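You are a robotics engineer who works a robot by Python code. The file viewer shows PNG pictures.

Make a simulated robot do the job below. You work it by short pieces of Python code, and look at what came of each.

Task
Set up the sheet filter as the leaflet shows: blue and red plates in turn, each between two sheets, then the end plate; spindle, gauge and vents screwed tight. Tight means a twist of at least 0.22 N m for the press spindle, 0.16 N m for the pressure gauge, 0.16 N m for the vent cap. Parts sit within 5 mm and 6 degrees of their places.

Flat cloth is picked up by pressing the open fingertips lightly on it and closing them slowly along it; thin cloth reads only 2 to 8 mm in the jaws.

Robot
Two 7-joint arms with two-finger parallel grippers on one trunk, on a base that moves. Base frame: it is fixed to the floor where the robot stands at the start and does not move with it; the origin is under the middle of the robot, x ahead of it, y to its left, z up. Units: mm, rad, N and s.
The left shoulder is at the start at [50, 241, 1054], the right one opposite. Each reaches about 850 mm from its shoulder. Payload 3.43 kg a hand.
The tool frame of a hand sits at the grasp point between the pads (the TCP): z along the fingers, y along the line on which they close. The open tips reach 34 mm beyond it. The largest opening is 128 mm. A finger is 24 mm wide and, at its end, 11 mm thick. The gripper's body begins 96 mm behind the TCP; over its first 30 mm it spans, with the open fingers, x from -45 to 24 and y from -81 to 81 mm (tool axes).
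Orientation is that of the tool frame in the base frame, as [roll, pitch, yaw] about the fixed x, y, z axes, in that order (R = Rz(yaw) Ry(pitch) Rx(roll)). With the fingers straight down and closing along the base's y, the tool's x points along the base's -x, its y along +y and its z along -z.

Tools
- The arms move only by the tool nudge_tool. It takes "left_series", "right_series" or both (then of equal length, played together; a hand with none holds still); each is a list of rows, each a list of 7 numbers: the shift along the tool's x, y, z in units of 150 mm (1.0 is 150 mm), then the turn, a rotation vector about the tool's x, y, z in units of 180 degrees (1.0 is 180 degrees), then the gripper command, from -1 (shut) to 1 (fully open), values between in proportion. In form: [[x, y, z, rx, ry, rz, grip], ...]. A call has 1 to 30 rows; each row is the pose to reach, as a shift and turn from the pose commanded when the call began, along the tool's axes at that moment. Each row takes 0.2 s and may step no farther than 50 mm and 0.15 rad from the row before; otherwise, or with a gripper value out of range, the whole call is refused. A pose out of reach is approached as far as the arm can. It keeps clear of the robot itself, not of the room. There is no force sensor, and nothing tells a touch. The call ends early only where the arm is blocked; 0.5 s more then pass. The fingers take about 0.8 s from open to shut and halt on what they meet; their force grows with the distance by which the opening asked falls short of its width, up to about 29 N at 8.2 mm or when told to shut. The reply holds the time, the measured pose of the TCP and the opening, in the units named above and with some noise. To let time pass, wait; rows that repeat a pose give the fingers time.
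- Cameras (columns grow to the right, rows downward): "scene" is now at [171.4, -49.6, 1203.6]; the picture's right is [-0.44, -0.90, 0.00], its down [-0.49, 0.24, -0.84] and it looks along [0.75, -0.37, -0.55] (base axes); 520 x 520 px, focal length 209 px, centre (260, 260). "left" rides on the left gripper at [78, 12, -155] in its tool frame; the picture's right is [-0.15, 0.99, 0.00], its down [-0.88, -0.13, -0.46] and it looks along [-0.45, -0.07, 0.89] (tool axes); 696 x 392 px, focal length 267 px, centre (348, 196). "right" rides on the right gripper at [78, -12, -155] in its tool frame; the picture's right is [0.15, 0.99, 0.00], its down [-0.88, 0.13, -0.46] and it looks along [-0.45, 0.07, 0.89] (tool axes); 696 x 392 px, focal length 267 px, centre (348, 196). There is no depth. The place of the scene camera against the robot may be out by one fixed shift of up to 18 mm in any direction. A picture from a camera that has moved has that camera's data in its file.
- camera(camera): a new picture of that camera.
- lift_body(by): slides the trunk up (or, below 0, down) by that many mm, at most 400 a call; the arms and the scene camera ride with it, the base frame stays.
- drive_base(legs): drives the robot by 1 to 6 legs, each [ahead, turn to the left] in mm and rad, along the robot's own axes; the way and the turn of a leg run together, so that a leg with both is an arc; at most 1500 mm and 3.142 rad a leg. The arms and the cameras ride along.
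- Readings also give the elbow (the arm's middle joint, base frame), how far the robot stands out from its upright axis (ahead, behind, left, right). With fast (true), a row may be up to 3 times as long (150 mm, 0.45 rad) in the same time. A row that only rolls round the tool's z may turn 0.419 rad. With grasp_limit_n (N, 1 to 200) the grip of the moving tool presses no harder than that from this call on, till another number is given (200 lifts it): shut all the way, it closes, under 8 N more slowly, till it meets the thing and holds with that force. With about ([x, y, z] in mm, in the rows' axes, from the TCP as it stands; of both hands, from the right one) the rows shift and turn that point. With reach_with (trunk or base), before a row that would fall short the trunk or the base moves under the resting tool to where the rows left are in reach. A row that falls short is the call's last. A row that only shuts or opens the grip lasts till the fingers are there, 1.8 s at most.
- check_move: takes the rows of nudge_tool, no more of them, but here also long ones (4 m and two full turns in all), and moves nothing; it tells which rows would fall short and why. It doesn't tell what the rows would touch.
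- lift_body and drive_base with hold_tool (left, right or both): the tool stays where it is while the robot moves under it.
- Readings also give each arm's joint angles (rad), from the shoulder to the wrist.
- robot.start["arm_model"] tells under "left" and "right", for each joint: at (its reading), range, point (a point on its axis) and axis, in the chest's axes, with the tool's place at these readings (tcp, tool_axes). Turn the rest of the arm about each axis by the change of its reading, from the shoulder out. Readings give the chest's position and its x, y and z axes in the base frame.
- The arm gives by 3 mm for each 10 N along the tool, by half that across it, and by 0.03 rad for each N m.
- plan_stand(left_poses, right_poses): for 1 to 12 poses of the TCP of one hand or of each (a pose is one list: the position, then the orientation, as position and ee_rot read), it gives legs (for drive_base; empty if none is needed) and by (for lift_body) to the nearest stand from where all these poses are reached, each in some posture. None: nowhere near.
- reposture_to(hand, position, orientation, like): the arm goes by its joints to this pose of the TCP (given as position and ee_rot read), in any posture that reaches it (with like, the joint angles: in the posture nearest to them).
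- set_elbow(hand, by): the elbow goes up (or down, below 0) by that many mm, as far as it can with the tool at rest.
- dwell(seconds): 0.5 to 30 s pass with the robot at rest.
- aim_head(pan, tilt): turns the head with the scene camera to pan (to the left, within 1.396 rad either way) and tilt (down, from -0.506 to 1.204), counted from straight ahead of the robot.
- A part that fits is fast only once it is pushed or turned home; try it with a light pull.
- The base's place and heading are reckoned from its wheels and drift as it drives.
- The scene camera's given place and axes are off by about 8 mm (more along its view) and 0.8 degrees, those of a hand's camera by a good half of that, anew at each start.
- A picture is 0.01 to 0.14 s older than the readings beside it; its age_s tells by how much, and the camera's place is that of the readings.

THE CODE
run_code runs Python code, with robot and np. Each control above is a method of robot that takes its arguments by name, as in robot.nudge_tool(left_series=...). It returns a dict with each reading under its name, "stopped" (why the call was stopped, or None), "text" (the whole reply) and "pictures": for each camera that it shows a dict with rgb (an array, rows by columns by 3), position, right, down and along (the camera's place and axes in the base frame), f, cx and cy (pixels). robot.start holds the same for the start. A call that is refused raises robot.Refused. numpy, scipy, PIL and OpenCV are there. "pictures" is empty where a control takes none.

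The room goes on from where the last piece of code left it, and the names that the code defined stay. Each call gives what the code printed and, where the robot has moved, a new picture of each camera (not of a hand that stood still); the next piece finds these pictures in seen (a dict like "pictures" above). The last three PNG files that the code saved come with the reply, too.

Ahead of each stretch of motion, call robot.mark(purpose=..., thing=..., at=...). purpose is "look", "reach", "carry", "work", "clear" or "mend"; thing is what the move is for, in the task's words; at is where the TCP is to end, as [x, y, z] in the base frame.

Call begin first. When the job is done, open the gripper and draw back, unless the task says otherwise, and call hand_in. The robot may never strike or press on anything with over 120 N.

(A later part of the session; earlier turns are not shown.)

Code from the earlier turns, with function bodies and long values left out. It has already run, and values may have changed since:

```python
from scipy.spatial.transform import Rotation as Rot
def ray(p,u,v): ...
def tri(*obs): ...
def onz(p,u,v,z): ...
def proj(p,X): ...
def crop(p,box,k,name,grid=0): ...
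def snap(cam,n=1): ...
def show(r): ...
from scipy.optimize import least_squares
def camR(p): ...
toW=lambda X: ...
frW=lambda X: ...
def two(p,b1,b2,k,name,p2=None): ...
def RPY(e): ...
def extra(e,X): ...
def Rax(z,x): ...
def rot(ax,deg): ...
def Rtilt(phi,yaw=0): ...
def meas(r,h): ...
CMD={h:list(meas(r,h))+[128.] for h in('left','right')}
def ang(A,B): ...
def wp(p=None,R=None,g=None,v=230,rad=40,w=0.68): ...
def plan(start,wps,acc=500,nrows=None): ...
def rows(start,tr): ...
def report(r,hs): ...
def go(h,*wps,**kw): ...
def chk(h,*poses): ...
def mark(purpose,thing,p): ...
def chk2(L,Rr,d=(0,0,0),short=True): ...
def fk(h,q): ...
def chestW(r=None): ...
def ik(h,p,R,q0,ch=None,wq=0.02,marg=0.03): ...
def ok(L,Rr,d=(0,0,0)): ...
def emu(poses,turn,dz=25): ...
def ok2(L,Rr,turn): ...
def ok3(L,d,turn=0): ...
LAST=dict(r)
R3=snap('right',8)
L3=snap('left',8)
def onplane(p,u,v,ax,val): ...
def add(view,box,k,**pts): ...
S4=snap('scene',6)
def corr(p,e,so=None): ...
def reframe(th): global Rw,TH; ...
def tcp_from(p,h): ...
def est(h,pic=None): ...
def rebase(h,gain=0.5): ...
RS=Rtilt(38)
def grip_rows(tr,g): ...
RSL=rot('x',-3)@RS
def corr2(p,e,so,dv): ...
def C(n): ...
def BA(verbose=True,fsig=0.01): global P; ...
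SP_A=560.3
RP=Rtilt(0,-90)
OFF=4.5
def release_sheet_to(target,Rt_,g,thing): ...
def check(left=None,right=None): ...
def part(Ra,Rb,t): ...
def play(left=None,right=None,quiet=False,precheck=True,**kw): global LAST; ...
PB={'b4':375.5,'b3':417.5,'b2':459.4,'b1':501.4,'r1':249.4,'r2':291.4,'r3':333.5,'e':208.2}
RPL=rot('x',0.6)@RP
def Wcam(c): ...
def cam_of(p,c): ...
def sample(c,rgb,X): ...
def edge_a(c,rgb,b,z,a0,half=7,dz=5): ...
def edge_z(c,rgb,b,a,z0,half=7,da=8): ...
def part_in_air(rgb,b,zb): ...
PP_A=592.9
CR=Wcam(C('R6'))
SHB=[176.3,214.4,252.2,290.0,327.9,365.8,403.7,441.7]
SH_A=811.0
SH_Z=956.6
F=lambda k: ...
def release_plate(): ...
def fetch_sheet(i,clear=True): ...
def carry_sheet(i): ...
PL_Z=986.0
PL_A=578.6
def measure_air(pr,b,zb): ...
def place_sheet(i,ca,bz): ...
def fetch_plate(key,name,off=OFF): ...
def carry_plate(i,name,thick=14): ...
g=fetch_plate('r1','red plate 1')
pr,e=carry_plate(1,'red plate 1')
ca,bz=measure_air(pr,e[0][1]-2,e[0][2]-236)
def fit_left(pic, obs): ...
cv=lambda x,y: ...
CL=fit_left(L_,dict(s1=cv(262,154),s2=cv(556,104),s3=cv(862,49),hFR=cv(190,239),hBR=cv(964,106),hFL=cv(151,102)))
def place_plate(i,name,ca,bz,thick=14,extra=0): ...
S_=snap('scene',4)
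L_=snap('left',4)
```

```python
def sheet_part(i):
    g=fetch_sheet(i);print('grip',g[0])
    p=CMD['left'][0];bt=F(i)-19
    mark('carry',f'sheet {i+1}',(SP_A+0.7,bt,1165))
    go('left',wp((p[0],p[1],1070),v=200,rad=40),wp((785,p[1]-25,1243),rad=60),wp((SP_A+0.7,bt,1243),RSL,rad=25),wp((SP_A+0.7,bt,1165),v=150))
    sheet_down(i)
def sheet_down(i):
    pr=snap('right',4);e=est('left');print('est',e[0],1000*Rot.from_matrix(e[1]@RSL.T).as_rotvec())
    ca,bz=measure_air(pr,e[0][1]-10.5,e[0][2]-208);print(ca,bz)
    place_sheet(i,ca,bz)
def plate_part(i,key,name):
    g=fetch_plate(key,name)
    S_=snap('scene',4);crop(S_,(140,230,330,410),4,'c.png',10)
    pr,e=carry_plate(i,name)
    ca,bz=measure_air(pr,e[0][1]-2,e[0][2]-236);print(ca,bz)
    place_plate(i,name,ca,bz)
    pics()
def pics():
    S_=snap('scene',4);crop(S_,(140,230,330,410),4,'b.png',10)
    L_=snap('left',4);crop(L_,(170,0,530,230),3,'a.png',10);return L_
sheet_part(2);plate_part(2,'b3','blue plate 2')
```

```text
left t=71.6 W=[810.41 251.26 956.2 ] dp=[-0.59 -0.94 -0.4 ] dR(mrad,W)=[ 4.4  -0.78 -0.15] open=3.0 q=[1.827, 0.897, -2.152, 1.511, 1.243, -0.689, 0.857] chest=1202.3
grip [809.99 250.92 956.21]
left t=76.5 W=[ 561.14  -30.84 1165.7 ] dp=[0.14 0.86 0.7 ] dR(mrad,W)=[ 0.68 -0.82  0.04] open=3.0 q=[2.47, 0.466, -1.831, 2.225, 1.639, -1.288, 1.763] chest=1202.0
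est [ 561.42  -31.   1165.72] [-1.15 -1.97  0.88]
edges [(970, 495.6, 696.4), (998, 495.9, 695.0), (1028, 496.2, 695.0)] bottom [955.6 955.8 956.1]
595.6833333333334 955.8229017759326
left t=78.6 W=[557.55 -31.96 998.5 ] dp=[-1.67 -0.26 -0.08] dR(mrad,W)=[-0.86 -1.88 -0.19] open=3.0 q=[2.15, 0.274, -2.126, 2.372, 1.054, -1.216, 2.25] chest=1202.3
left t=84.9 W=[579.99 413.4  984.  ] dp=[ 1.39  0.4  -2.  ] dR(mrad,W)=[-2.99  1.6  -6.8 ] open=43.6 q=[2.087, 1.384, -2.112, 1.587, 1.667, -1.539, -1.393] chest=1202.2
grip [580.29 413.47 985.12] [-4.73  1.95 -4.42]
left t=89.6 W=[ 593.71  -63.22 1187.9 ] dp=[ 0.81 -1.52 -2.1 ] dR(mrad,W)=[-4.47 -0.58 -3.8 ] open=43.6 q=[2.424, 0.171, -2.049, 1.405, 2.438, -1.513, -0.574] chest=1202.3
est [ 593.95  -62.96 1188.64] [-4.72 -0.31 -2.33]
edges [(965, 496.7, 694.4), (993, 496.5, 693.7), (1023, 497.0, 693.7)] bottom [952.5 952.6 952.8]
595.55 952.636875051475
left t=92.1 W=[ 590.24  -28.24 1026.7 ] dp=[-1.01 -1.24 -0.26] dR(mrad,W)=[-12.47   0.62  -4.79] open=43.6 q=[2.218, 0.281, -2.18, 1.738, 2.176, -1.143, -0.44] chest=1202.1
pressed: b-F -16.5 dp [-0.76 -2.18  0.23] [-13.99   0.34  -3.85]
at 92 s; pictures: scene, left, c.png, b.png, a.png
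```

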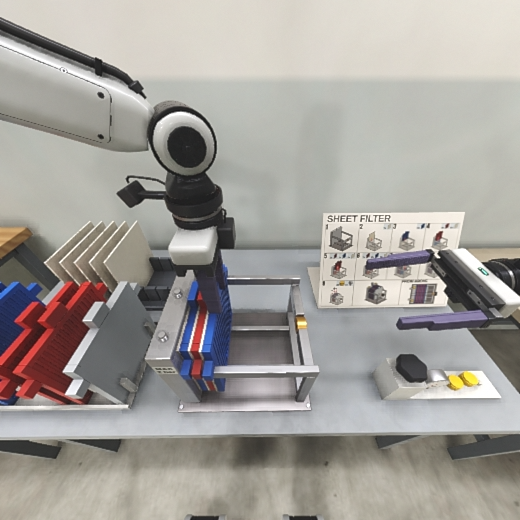

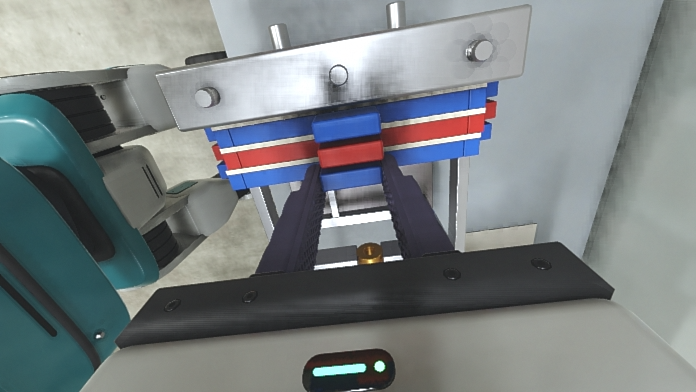

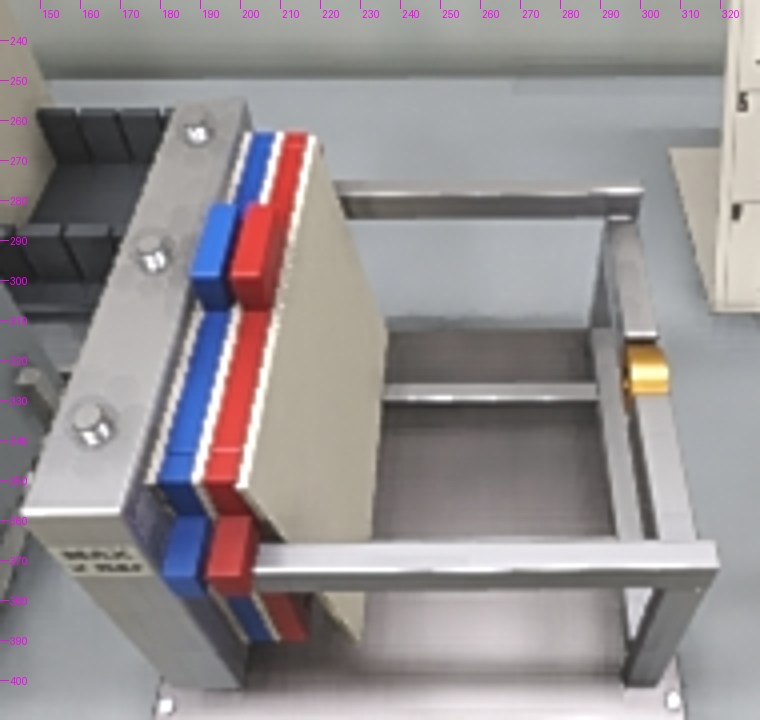

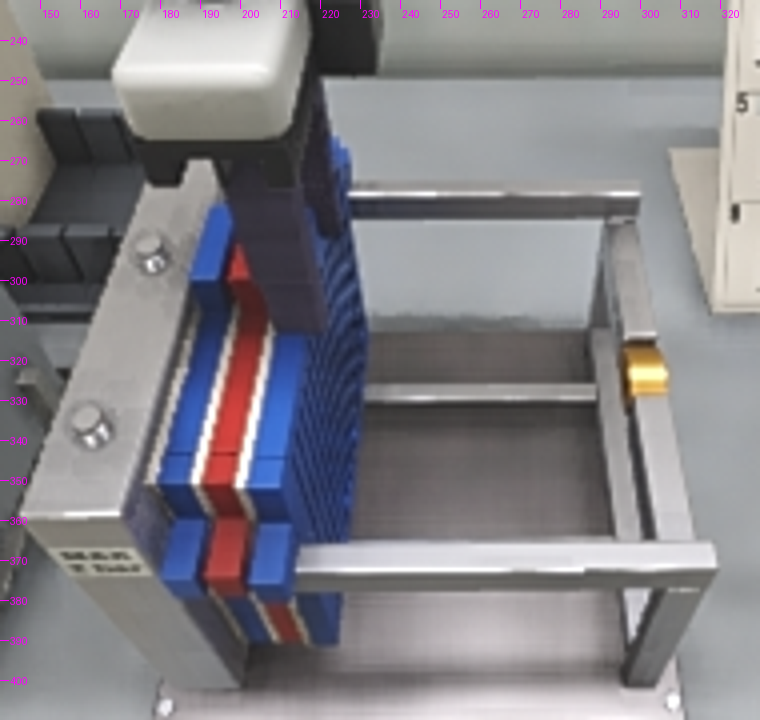

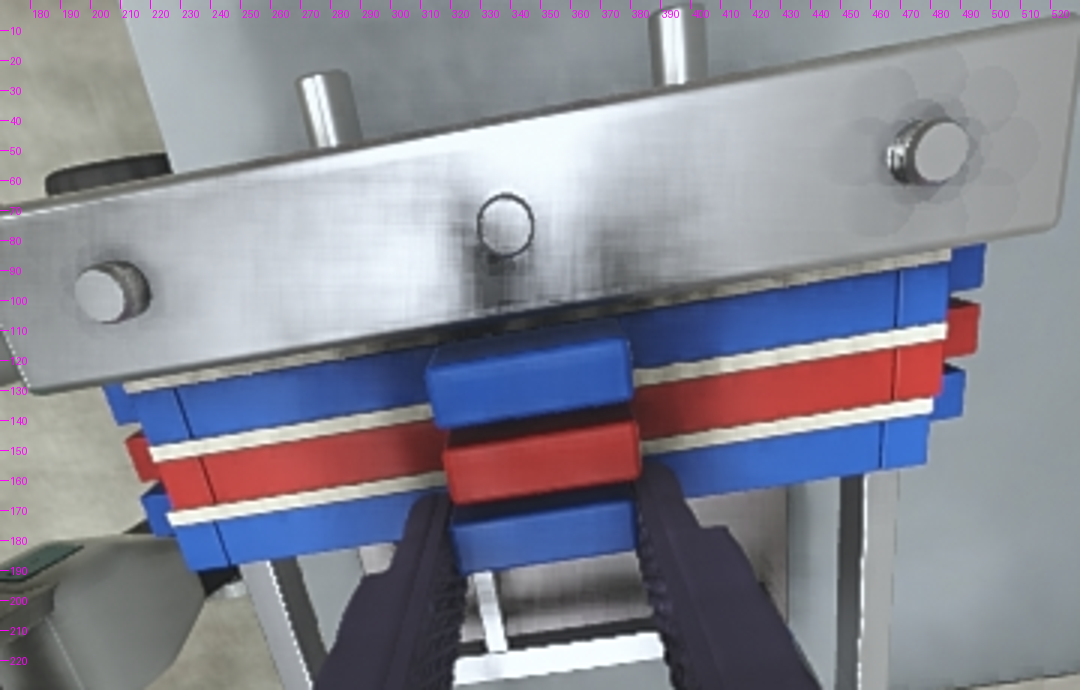

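```python
def place_sheet(i,ca,bz):
    p=CMD['left'][0];a=p[0]+(594.7-ca);b=p[1];z=p[2]-(bz-789.4)
    assert abs(593.9-ca)<4 and 992<z<1004,(ca,z)
    mark('carry',f'sheet {i+1}',(a,b,z))
    go('left',wp((a,b,1150),RSL,v=90,rad=10),wp((a,b,z+18),v=180,rad=0),wp((a,b,z),v=55))
def place_plate(i,name,ca,bz,thick=14,extra=0):
    p=CMD['left'][0];a=p[0]+(595.0-ca);b=p[1];z=p[2]-(bz-789.6);bf=F(i)-14.3-(thick-14)/2+extra
    assert abs(593.9-ca)<4 and 1020<z<1031,(ca,z)
    mark('carry',name,(a,bf,z))
    go('left',wp((a,b,1175),v=90,rad=8),wp((a,b,z+20),v=180,rad=0),wp((a,b,z+1.7),v=70,rad=5),wp((a,bf-2,z+1.7),v=45,rad=1),wp((a,bf,z),v=15))
    e=est('left');print('pressed: b-F',round(e[0][1]-F(i),1),'dp',e[0]-CMD['left'][0],1000*Rot.from_matrix(e[1]@RPL.T).as_rotvec())
def sheet_leans(i):
    # the sheet's top must lie at the pack, seen by the right camera on that plane
    pr=snap('right',3);zs=[float(edge_z(CR,pr['rgb'],F(i)-4.5,a,987,half=9)[0]) for a in(520,545,645,670)];print('sheet top z',np.round(zs,1));return zs
def plate_part(i,key,name):
    g=fetch_plate(key,name)
    zs=sheet_leans(i)
    S_=snap('scene',4);crop(S_,(140,230,330,410),3,'c.png',10)
    pr,e=carry_plate(i,name)
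    ca,bz=measure_air(pr,e[0][1]-2,e[0][2]-236);print(ca,bz)
    place_plate(i,name,ca,bz)
    pics()
def pics():
    L_=snap('left',4);crop(L_,(170,0,530,230),2.5,'a.png',10);return L_
sheet_part(3);plate_part(3,'r2','red plate 2')
```

```text
left t=97.7 W=[810.86 290.15 954.7 ] dp=[-0.14  0.15 -1.9 ] dR(mrad,W)=[ 1.26  0.22 -0.61] open=2.8 q=[1.801, 0.963, -2.119, 1.456, 1.319, -0.665, 0.695] chest=1201.9
grip [810.92 290.79 955.2 ]
left t=102.1 W=[ 560.34  -48.04 1163.3 ] dp=[-0.66  1.66 -1.7 ] dR(mrad,W)=[ 0.76 -2.82 -1.96] open=2.8 q=[2.466, 0.401, -1.824, 2.194, 1.642, -1.281, 1.794] chest=1201.7
est [ 561.13  -48.93 1163.49] [-0.83 -4.38 -1.25]
edges [(967, 493.7, 694.3), (995, 494.2, 693.5), (1025, 493.9, 696.8)] bottom [954.9 955.1 955.2]
593.925 955.0899121626096
left t=104.0 W=[561.48 -50.38 996.3 ] dp=[-0.3  -0.68 -3.01] dR(mrad,W)=[ 1.54 -2.79 -1.34] open=2.8 q=[2.169, 0.201, -2.121, 2.323, 1.093, -1.19, 2.267] chest=1201.3
left t=110.1 W=[579.15 287.27 985.1 ] dp=[ 0.55  0.37 -0.9 ] dR(mrad,W)=[-3.   2.6 -1.8] open=43.7 q=[2.108, 1.232, -2.154, 1.862, 1.717, -1.454, -0.993] chest=1202.0
grip [579.2  287.43 984.88] [-2.92  2.71 -0.73]
sheet top z [992.7 992.7 992.6 992.6]
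left t=114.4 W=[ 591.46  -77.91 1186.6 ] dp=[-1.44  1.79 -3.4 ] dR(mrad,W)=[-1.47  4.59  0.25] open=43.7 q=[2.288, 0.171, -1.855, 1.368, 2.285, -1.607, -0.461] chest=1202.6
est [ 591.98  -78.75 1186.39] [-2.33  4.43  1.46]
edges [(962, 494.2, 693.3), (990, 495.0, 692.4), (1020, 495.3, 692.6)] bottom [950.5 950.6 950.3]
593.75 950.4942669637416
left t=116.8 W=[ 592.81  -47.5  1029.3 ] dp=[-1.34 -2.5   0.19] dR(mrad,W)=[-11.47   2.61  -3.78] open=43.7 q=[2.107, 0.286, -2.035, 1.686, 2.075, -1.253, -0.368] chest=1201.9
pressed: b-F -16.9 dp [-0.07 -2.61  0.34] [-12.03   2.11  -1.08]
at 117 s; pictures: scene, left, c.png, a.png
```

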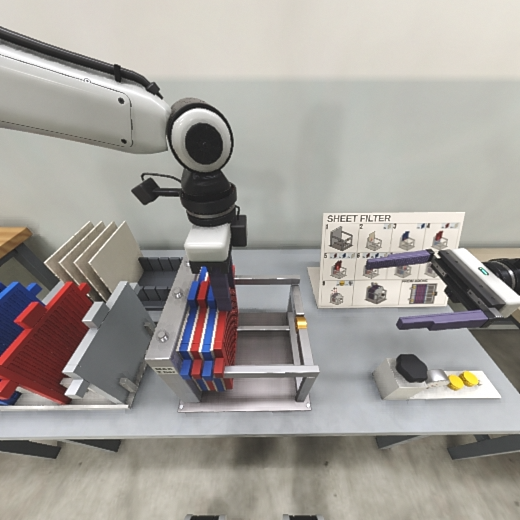

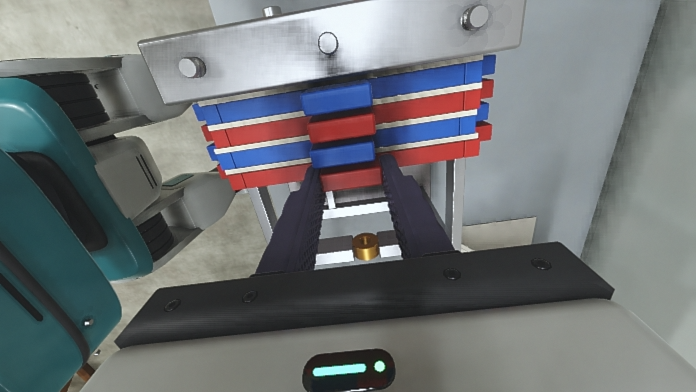

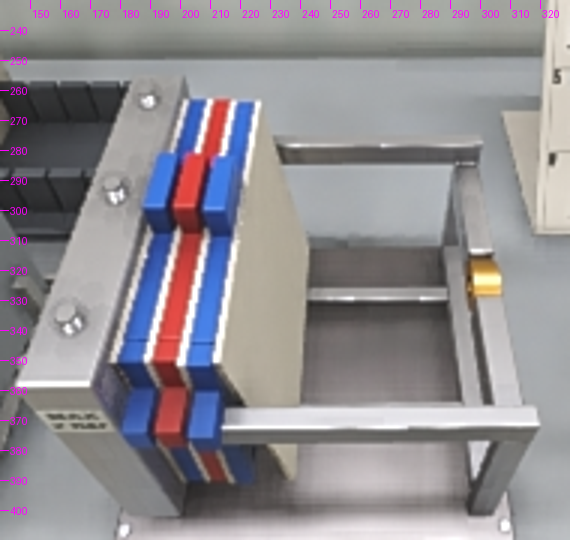

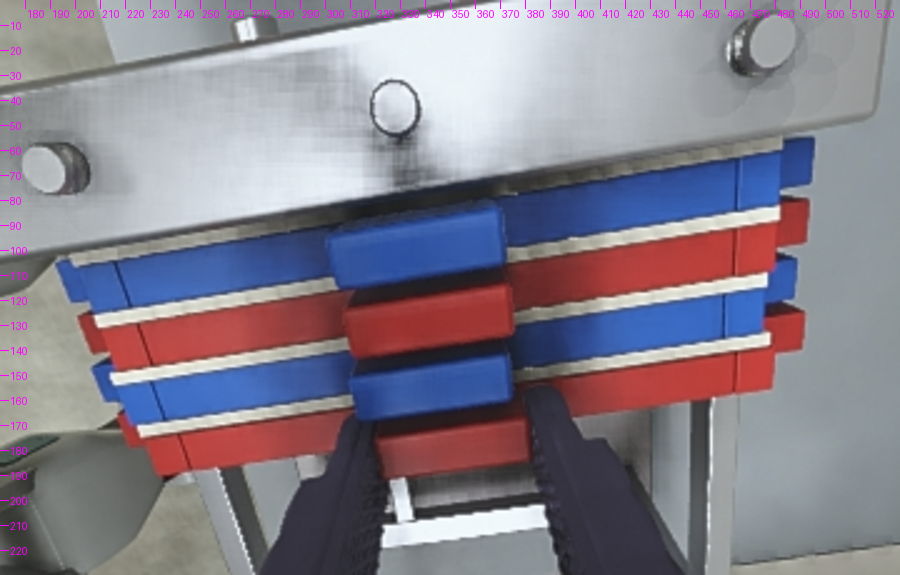

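```python
sheet_part(4);plate_part(4,'b2','blue plate 3')
```

```text
left t=122.4 W=[811.34 327.7  952.7 ] dp=[ 0.34 -0.2  -3.9 ] dR(mrad,W)=[ 4.41  1.22 -0.15] open=2.8 q=[1.829, 1.0, -2.162, 1.393, 1.442, -0.625, 0.536] chest=1200.1
grip [811.5  327.4  953.62]
left t=127.1 W=[ 560.14  -65.94 1163.5 ] dp=[-0.86  1.76 -1.5 ] dR(mrad,W)=[ 0.67 -0.82 -5.96] open=2.8 q=[2.499, 0.33, -1.854, 2.155, 1.667, -1.236, 1.812] chest=1202.8
est [ 560.13  -66.71 1163.3 ] [ 1.04 -3.99 -4.98]
edges [(967, 495.0, 695.2), (995, 495.1, 694.5), (1025, 495.4, 693.6)] bottom [955.4 955.6 955.7]
594.8000000000001 955.6049765305526
left t=129.0 W=[559.29 -65.83 996.6 ] dp=[-1.61  1.87 -2.2 ] dR(mrad,W)=[ 0.68 -0.82 -4.96] open=2.8 q=[2.211, 0.113, -2.138, 2.285, 1.126, -1.141, 2.309] chest=1202.6
left t=135.2 W=[577.83 454.64 984.2 ] dp=[-0.77 -0.26 -1.8 ] dR(mrad,W)=[-0.   -2.59 -1.8 ] open=43.9 q=[2.175, 1.388, -2.22, 1.468, 1.679, -1.527, -1.518] chest=1199.9
grip [578.36 454.69 984.97] [-0.91 -1.74  0.65]
sheet top z [992.8 992.8 992.8 992.7]
left t=140.3 W=[ 592.53  -97.97 1188.9 ] dp=[-0.37 -0.27 -1.1 ] dR(mrad,W)=[1.53 3.59 1.24] open=43.9 q=[2.36, 0.084, -1.969, 1.306, 2.403, -1.555, -0.517] chest=1201.6
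est [ 593.37  -97.64 1188.72] [0.16 4.   2.35]
edges [(965, 495.4, 693.3), (993, 496.0, 692.7), (1023, 496.1, 692.9)] bottom [953.3 953.1 952.8]
594.3499999999999 953.1193609566526
left t=142.9 W=[ 593.33  -65.69 1025.8 ] dp=[-0.22 -2.69 -0.68] dR(mrad,W)=[-14.47  -1.59  -0.8 ] open=43.9 q=[2.187, 0.18, -2.145, 1.651, 2.199, -1.155, -0.408] chest=1202.6
pressed: b-F -17.8 dp [-0.52 -3.53  0.14] [-14.65  -0.8    1.14]
at 143 s; pictures: scene, left, c.png, a.png
```

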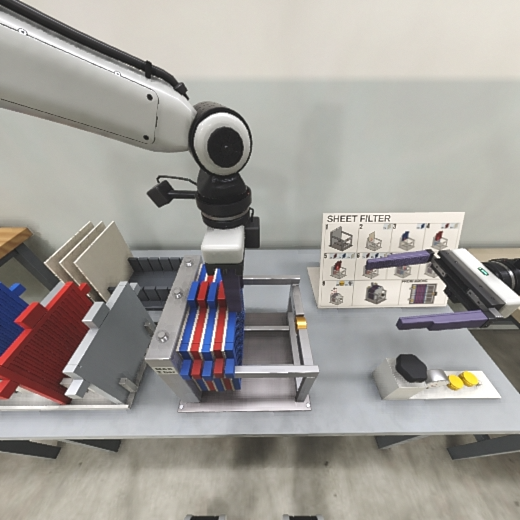

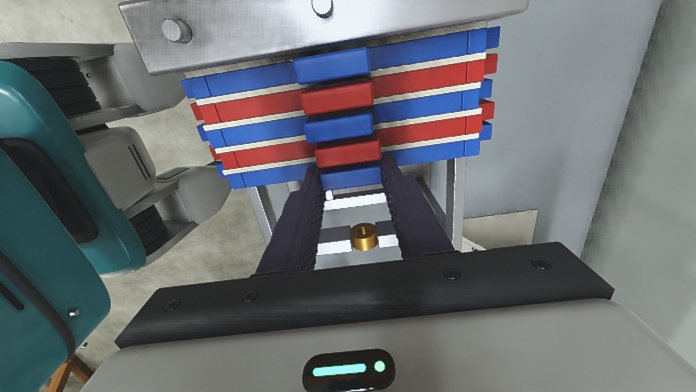

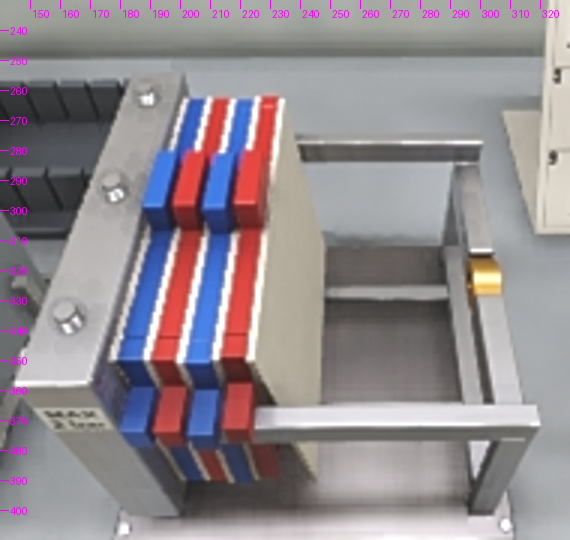

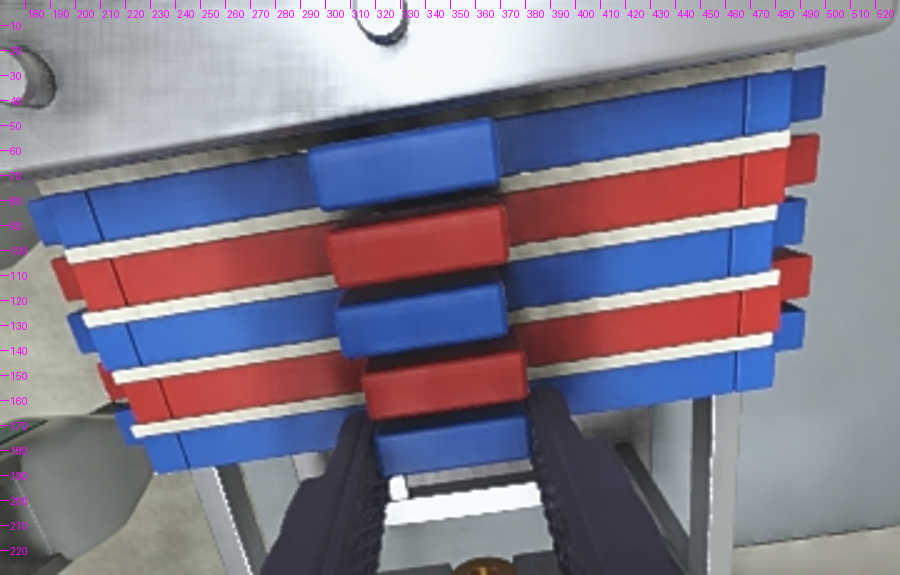

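```python
def sheet_carry(i):
    p=CMD['left'][0];bt=F(i)-20.3
    mark('carry',f'sheet {i+1}',(SP_A+0.7,bt,1165))
    go('left',wp((p[0],p[1],1070),v=200,rad=40),wp((785,p[1]-25,1243),rad=60),wp((SP_A+0.7,bt,1243),RSL,rad=25),wp((SP_A+0.7,bt,1165),v=150))
def sheet_part(i):
    g=fetch_sheet(i);print('grip',g[0]);sheet_carry(i);sheet_down(i)
SH_Z=957.6
sheet_part(5);plate_part(5,'r3','red plate 3')
```

```text
left t=148.9 W=[811.32 365.99 955.3 ] dp=[ 0.32  0.19 -2.3 ] dR(mrad,W)=[ 1.26  1.22 -1.61] open=2.7 q=[1.801, 1.031, -2.145, 1.297, 1.578, -0.606, 0.337] chest=1204.4
grip [812.14 365.81 956.44]
left t=153.8 W=[ 560.36  -86.11 1163.6 ] dp=[-0.64  0.89 -1.4 ] dR(mrad,W)=[-0.04 -2.85 -5.57] open=2.7 q=[2.517, 0.257, -1.859, 2.101, 1.695, -1.215, 1.822] chest=1203.0
est [ 560.99  -86.16 1164.13] [-1.02 -4.03 -3.96]
edges [(968, 493.4, 694.2), (996, 493.6, 693.2), (1026, 494.2, 692.9)] bottom [954.3 954.4 954.6]
593.5833333333334 954.4284372588244
left t=155.8 W=[562.34 -86.42 999.4 ] dp=[ 0.22  0.58 -0.57] dR(mrad,W)=[-0.04 -2.85 -5.57] open=2.7 q=[2.248, 0.038, -2.133, 2.225, 1.185, -1.1, 2.314] chest=1202.5
left t=162.2 W=[578.99 330.92 983.1 ] dp=[ 0.39  1.92 -2.9 ] dR(mrad,W)=[ 3.  -2.6 -1.8] open=43.7 q=[2.091, 1.309, -2.131, 1.796, 1.682, -1.489, -1.122] chest=1203.1
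grip [579.46 330.07 983.74] [ 0.91 -1.93 -1.47]
sheet top z [993.2 993.1 993.1 988.9]
left t=167.0 W=[ 593.46 -117.99 1188.5 ] dp=[ 0.56 -2.29 -1.5 ] dR(mrad,W)=[-3.47  0.59 -0.79] open=43.7 q=[2.339, 0.031, -1.939, 1.248, 2.393, -1.571, -0.503] chest=1202.6
est [ 593.7  -118.18 1188.86] [-5.06  1.04  0.1 ]
edges [(965, 495.2, 694.4), (993, 496.4, 693.6), (1023, 496.4, 693.6)] bottom [954.7 954.3 954.1]
594.8 954.260533109601
left t=169.8 W=[ 592.79  -82.53 1025.  ] dp=[-0.31 -1.53 -0.34] dR(mrad,W)=[-7.47 -0.58 -3.8 ] open=43.7 q=[2.161, 0.141, -2.11, 1.614, 2.185, -1.176, -0.382] chest=1202.9
pressed: b-F -16.3 dp [ 0.33 -2.01  0.43] [-9.49 -1.84 -2.6 ]
at 170 s; pictures: scene, left, c.png, a.png
```

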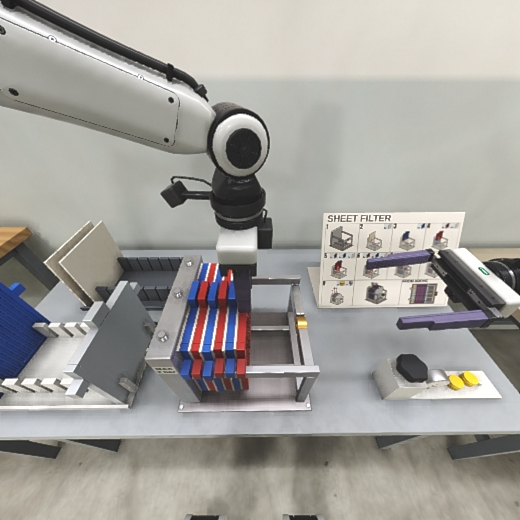

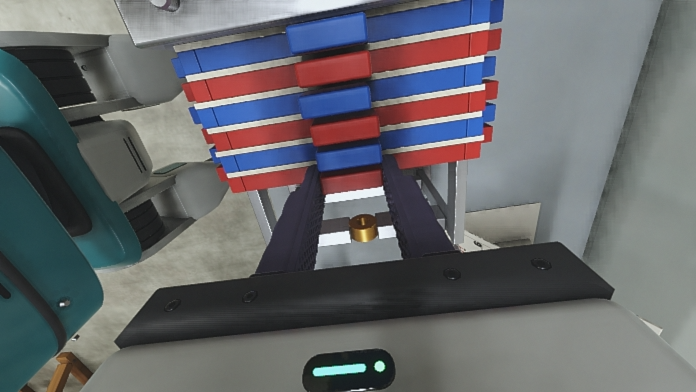

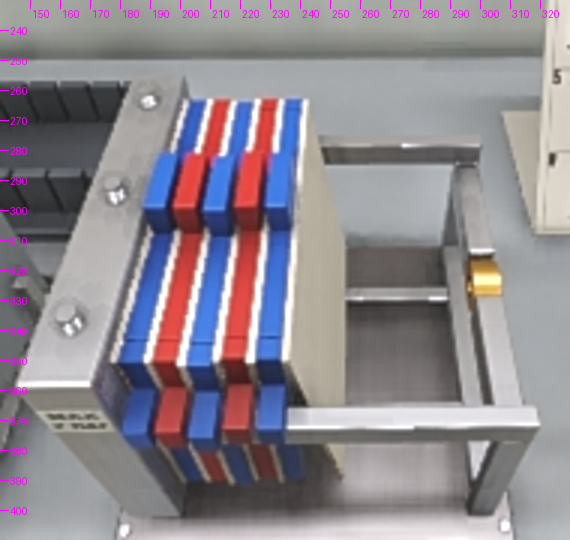

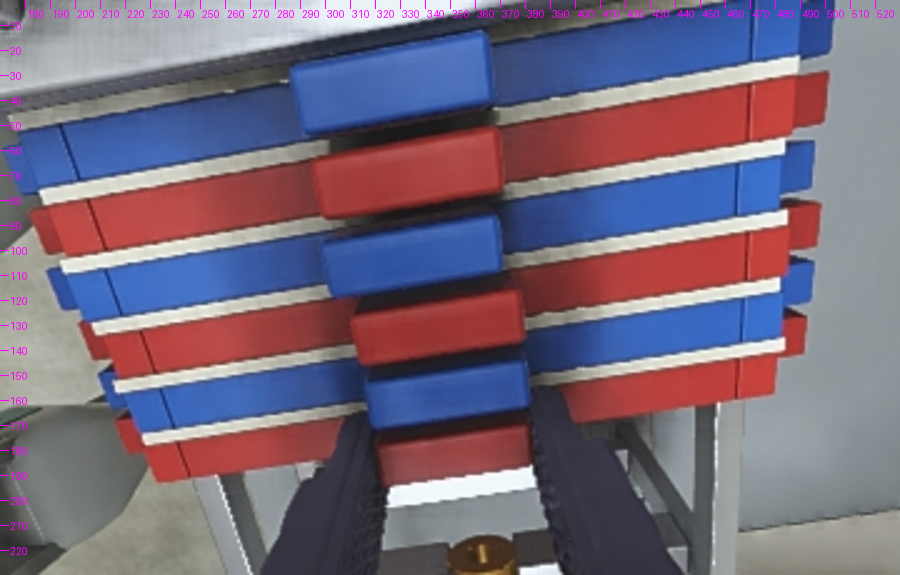

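```python
sheet_part(6);plate_part(6,'b1','blue plate 4')
```

```text
left t=175.8 W=[810.61 404.72 956.9 ] dp=[-0.39  1.02 -0.7 ] dR(mrad,W)=[ 2.85  4.22 -2.39] open=2.9 q=[1.778, 1.054, -2.122, 1.197, 1.717, -0.613, 0.141] chest=1203.5
grip [810.77 404.55 957.06]
left t=180.9 W=[ 559.36 -104.21 1162.4 ] dp=[-1.64  0.79 -2.6 ] dR(mrad,W)=[ 1.5  -1.79 -7.34] open=2.9 q=[2.485, 0.204, -1.829, 2.053, 1.693, -1.241, 1.833] chest=1202.7
est [ 560.08 -104.64 1162.62] [ 0.61 -0.98 -6.11]
edges [(967, 492.9, 693.0), (995, 493.6, 692.3), (1025, 493.5, 691.8)] bottom [953.2 953.1 953. ]
592.85 953.1201037580271
left t=182.8 W=[ 561.38 -104.38  999.8 ] dp=[-1.47  0.62 -1.48] dR(mrad,W)=[ 3.65  4.29 -5.51] open=2.9 q=[2.239, -0.012, -2.11, 2.171, 1.223, -1.1, 2.297] chest=1203.2
left t=189.2 W=[578.73 498.41 984.4 ] dp=[ 0.13  1.51 -1.6 ] dR(mrad,W)=[-4.   1.6 -5.8] open=43.9 q=[2.122, 1.375, -2.189, 1.302, 1.693, -1.527, -1.676] chest=1201.2
grip [578.94 498.04 984.53] [-4.87  1.05 -4.44]
sheet top z [993.3 993.3 993.2 993.3]
left t=194.8 W=[ 594.25 -132.64 1187.  ] dp=[ 1.35  1.06 -3.  ] dR(mrad,W)=[ 1.53  0.59 -2.79] open=43.9 q=[2.342, -0.03, -1.957, 1.189, 2.419, -1.574, -0.51] chest=1201.3
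est [ 593.97 -132.68 1187.69] [ 0.92  0.88 -1.16]
edges [(964, 496.7, 694.7), (992, 497.3, 694.3), (1022, 497.4, 694.3)] bottom [952.7 952.8 952.9]
595.7 952.792751142265
left t=197.2 W=[ 591.06 -101.81 1026.2 ] dp=[-1.14 -2.81 -0.61] dR(mrad,W)=[-14.47  -1.57  -2.8 ] open=43.9 q=[2.175, 0.079, -2.126, 1.571, 2.236, -1.159, -0.391] chest=1202.2
pressed: b-F -17.3 dp [-0.96 -2.97 -0.3 ] [-15.26  -1.41  -3.07]
at 197 s; pictures: scene, left, c.png, a.png
```

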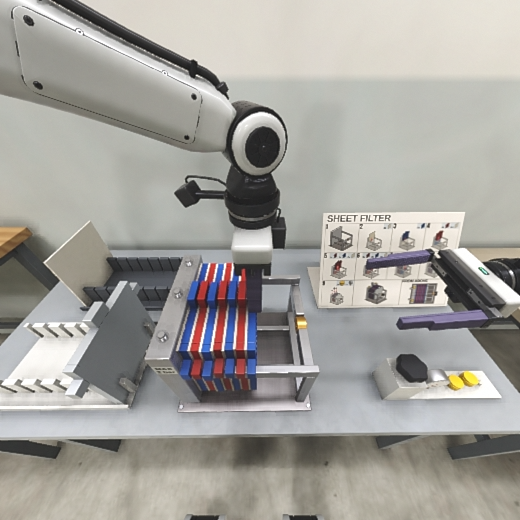

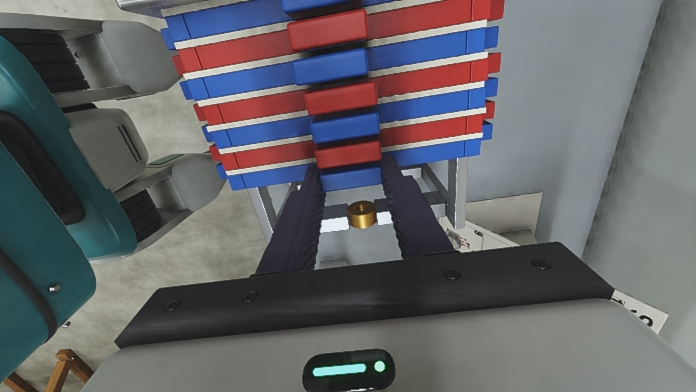

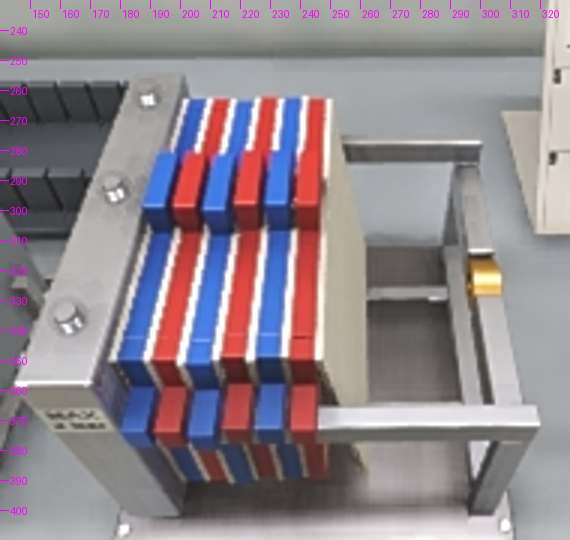

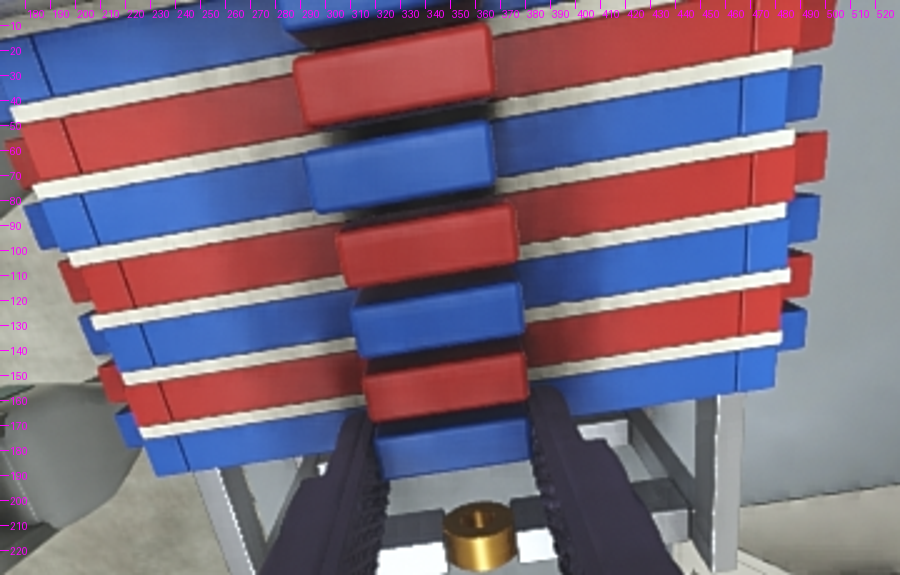

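```python
sheet_part(7)
g=fetch_plate('e','end plate',off=3.2)
zs=sheet_leans(7)
La=snap('left',3)
c=CMD['left'][0].copy()
mark('carry','end plate',(PP_A,F(7)-49,1190))
go('left',wp((c[0],c[1],1045),v=110))
Lb=snap('left',3);print(est('left')[0]-CMD['left'][0])
two(La,(200,110,500,230),(200,110,500,230),2.3,'a.png',Lb)
S_=snap('scene',4);crop(S_,(140,230,330,410),3,'c.png',10)
```

```text
left t=203.0 W=[812.6  441.36 954.7 ] dp=[ 1.6  -0.34 -2.9 ] dR(mrad,W)=[ 0.47  1.22 -2.23] open=3.0 q=[1.712, 1.061, -2.056, 1.059, 1.861, -0.63, -0.073] chest=1204.1
grip [812.79 441.59 955.12]
left t=208.4 W=[ 559.32 -123.05 1162.2 ] dp=[-1.68 -0.05 -2.8 ] dR(mrad,W)=[-0.23  2.15 -1.57] open=3.0 q=[2.539, 0.127, -1.866, 1.998, 1.749, -1.187, 1.836] chest=1202.1
est [ 560.19 -123.17 1162.87] [0.12 2.23 1.23]
edges [(967, 491.1, 691.1), (995, 491.5, 690.8), (1025, 492.0, 690.5)] bottom [955.2 954.8 954.6]
591.1666666666666 954.7700238911949
left t=210.2 W=[ 563.94 -123.42  997.  ] dp=[-0.59 -0.42 -2.63] dR(mrad,W)=[1.42 0.21 1.66] open=3.0 q=[2.29, -0.11, -2.135, 2.105, 1.281, -1.03, 2.321] chest=1202.1
left t=216.7 W=[576.77 204.4  983.6 ] dp=[-1.83 -0.6  -2.4 ] dR(mrad,W)=[ 5.    1.58 -3.79] open=43.7 q=[2.114, 1.033, -2.187, 1.957, 1.772, -1.353, -0.749] chest=1201.6
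grip [577.36 204.4  983.68] [ 4.2   2.05 -2.48]
sheet top z [988.7 993.6 988.6 988.5]
left t=218.7 W=[ 577.46  207.14 1044.4 ] dp=[-1.14  2.14 -0.6 ] dR(mrad,W)=[-4.    4.6  -1.81] open=43.7 q=[2.204, 1.045, -2.096, 1.927, 1.871, -1.504, -0.775] chest=1202.4
[-0.24  1.65 -0.11]
at 219 s; pictures: scene, left, a.png, c.png
```

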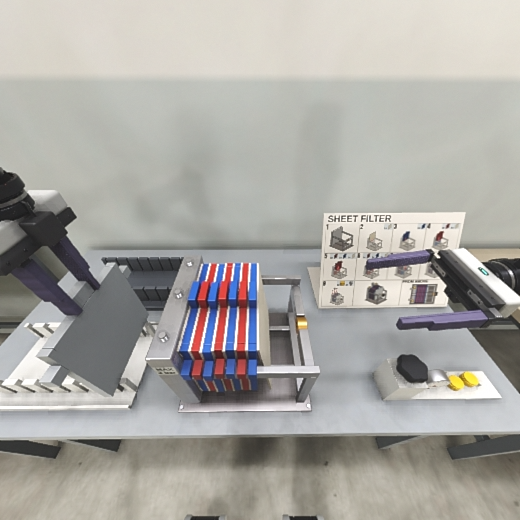

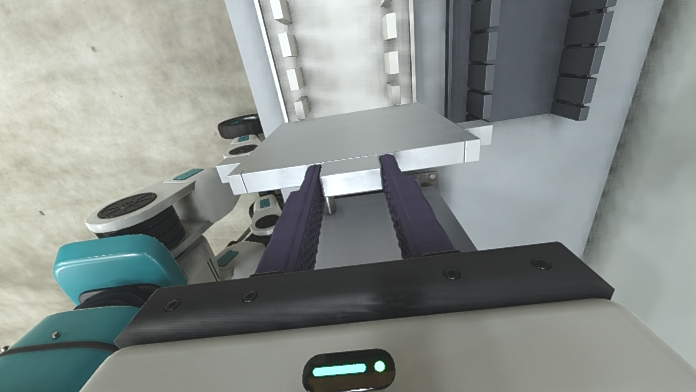

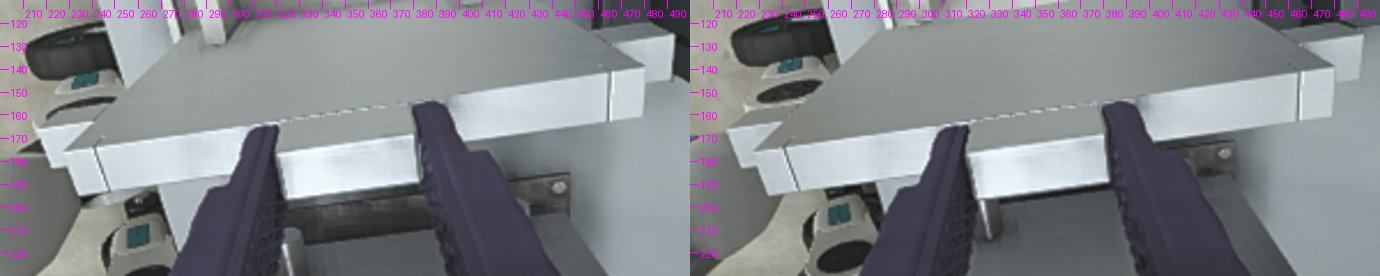

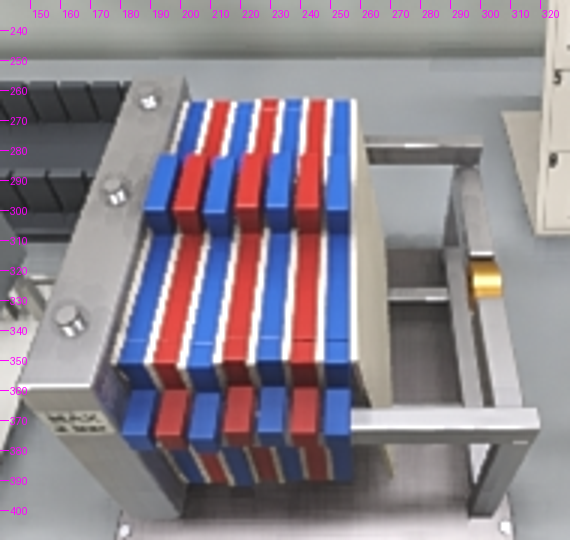

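```python
c=CMD['left'][0].copy();bt=F(7)-50
mark('carry','end plate',(PP_A,bt,1190))
go('left',wp((c[0],c[1],1264),rad=40),wp((PP_A,bt,1264),RPL,rad=22),wp((PP_A,bt,1190),v=150))
pr=snap('right',4);e=est('left');print('est',e[0],1000*Rot.from_matrix(e[1]@RPL.T).as_rotvec())
crop(pr,(240,0,470,200),4,'b.png',10)
L_=snap('left',4);crop(L_,(200,0,500,230),3.5,'a.png',10)
ca,bz=measure_air(pr,e[0][1]-5,e[0][2]-235);print(ca,bz)
```

```text
left t=223.4 W=[ 592.07 -151.93 1186.9 ] dp=[-0.83  0.77 -3.1 ] dR(mrad,W)=[ 0.53  4.59 -1.75] open=43.7 q=[2.272, -0.061, -1.854, 1.138, 2.33, -1.623, -0.454] chest=1202.4
est [ 592.44 -151.75 1187.71] [-0.91  4.31 -1.03]
edges [(965, 494.2, 692.5), (993, 494.7, 699.2), (1023, 494.5, 692.8)] bottom [953.1 952.8 952.6]
593.5 952.8109197013151
at 223 s; pictures: scene, left, b.png, a.png
```

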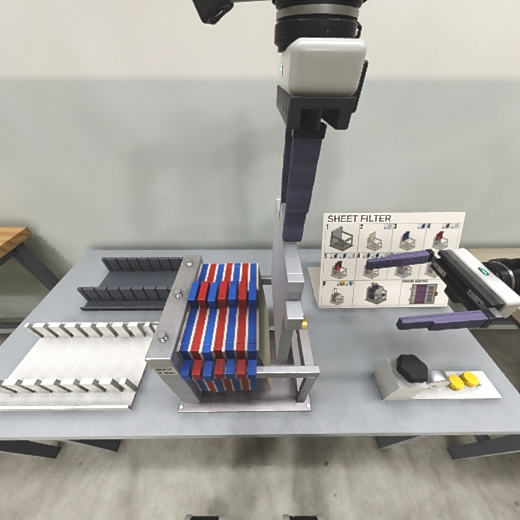

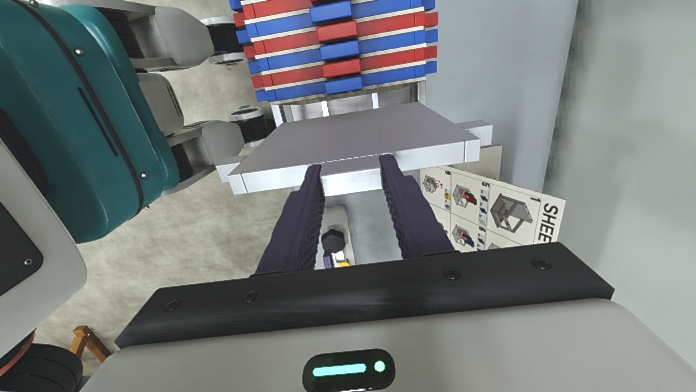

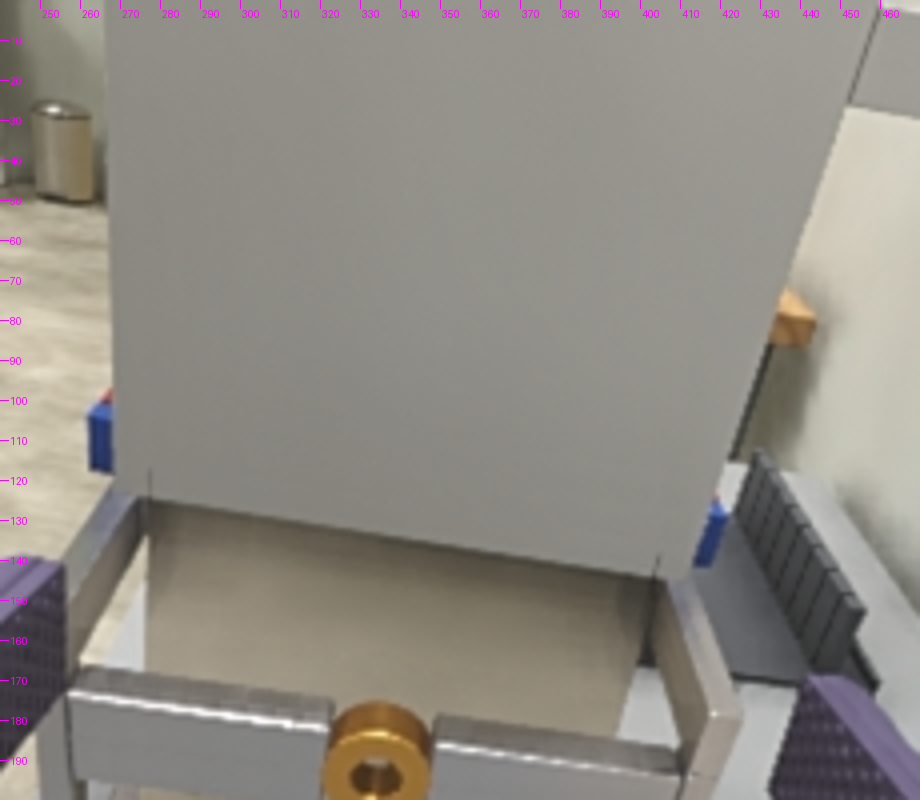

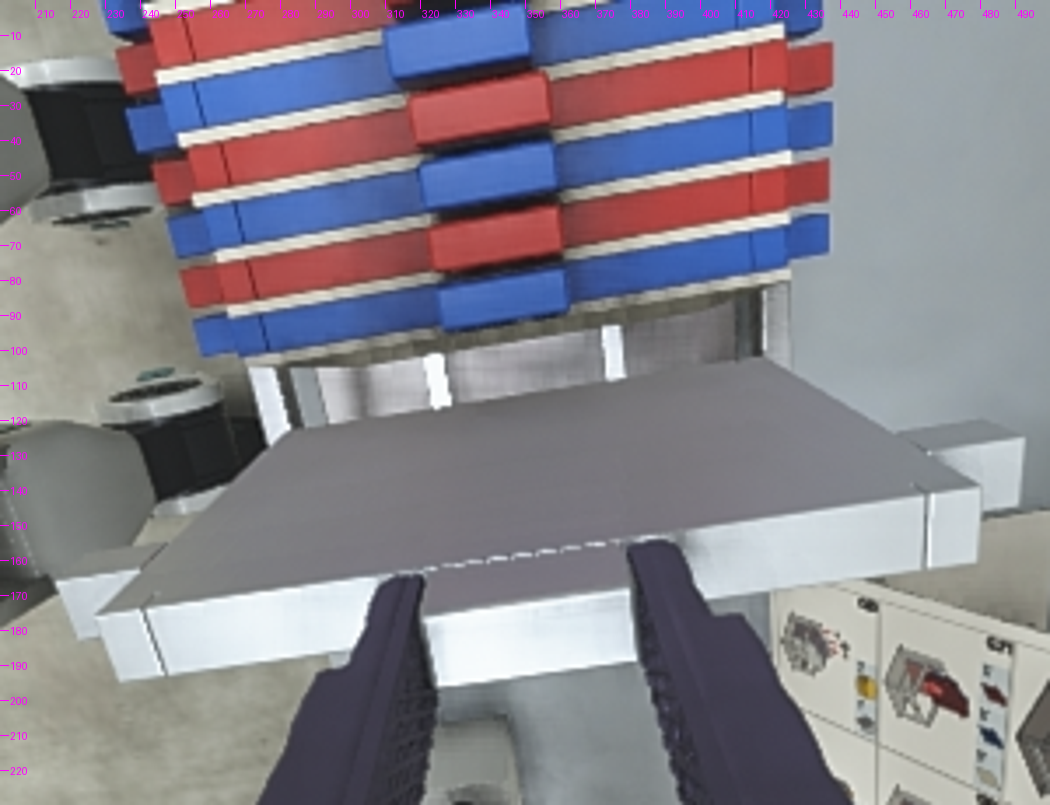

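```python
CL=cam_of(L_,'left');cv=lambda x,y:(200+x/3.5,y/3.5)
foot=[onplane(CL,*cv(*uv),2,788.4)[1] for uv in((433,353),(611,325))];face=[onplane(CL,*cv(*uv),2,950)[1] for uv in((291,430),(766,357))]
print(foot,face,[onplane(CL,*cv(*uv),2,1152.8) for uv in((96,617),(119,682),(980,485),(977,560))])
assert min(foot)-max(face)>1.5
place_plate(7,'end plate',ca,bz,extra=0.3)
L_=pics();S_=snap('scene',4);crop(S_,(140,230,330,410),4,'c.png',10)
```

```text
[np.float64(-135.0880148467484), np.float64(-135.46986770445204)] [np.float64(-138.24116810493263), np.float64(-138.91566105410305)] [array([ 494.73, -138.74, 1152.8 ]), array([ 494.28, -155.3 , 1152.8 ]), array([ 690.37, -137.99, 1152.8 ]), array([ 690.87, -154.91, 1152.8 ])]
left t=226.0 W=[ 593.52 -118.52 1026.6 ] dp=[-0.88 -1.82 -0.19] dR(mrad,W)=[-10.47   0.59   0.21] open=43.7 q=[2.1, 0.059, -2.035, 1.513, 2.159, -1.232, -0.34] chest=1202.9
pressed: b-F -15.9 dp [-0.97 -1.93 -0.16] [-10.7    1.19  -0.62]
at 226 s; pictures: scene, left, a.png, c.png
```

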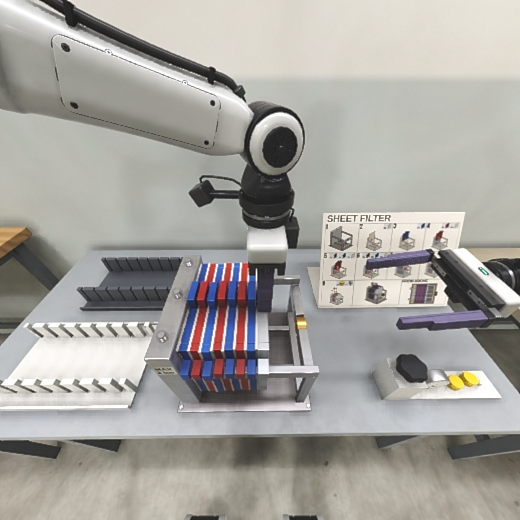

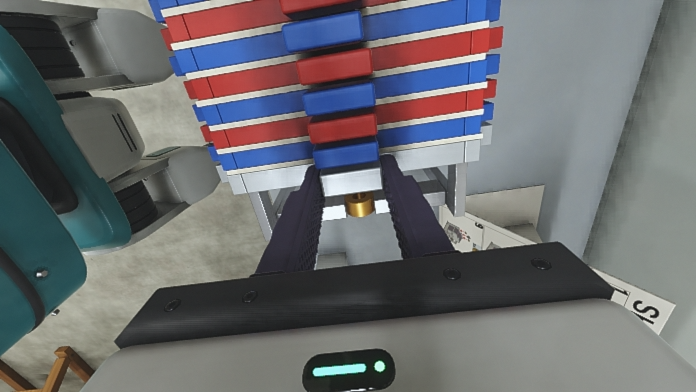

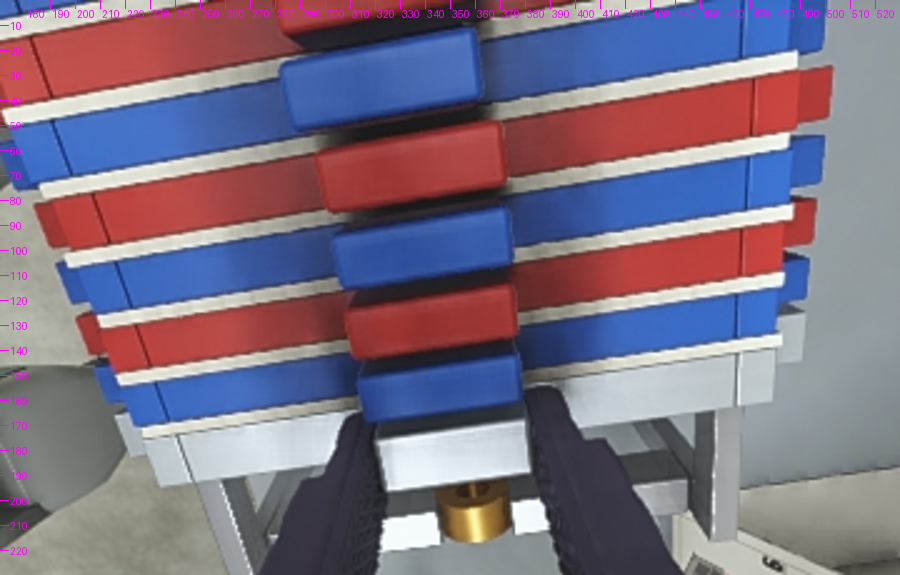

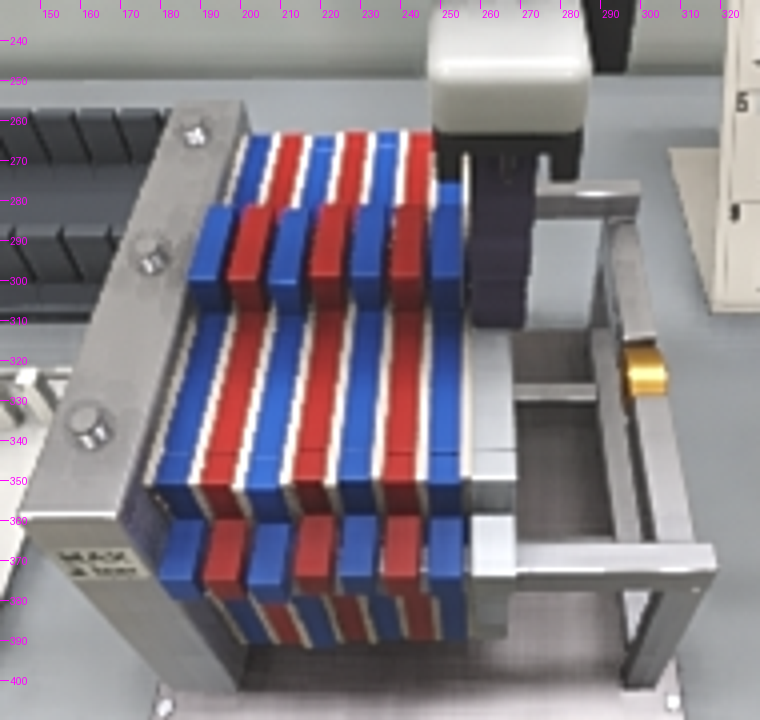

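```python
crop(R3,(130,50,300,135),8,'a.png',10)
crop(S4,(365,345,510,410),9,'b.png',10)
crop(L3,(40,110,180,175),9,'c.png',10)
```

```text
at 226 s; pictures: a.png, b.png, c.png
```

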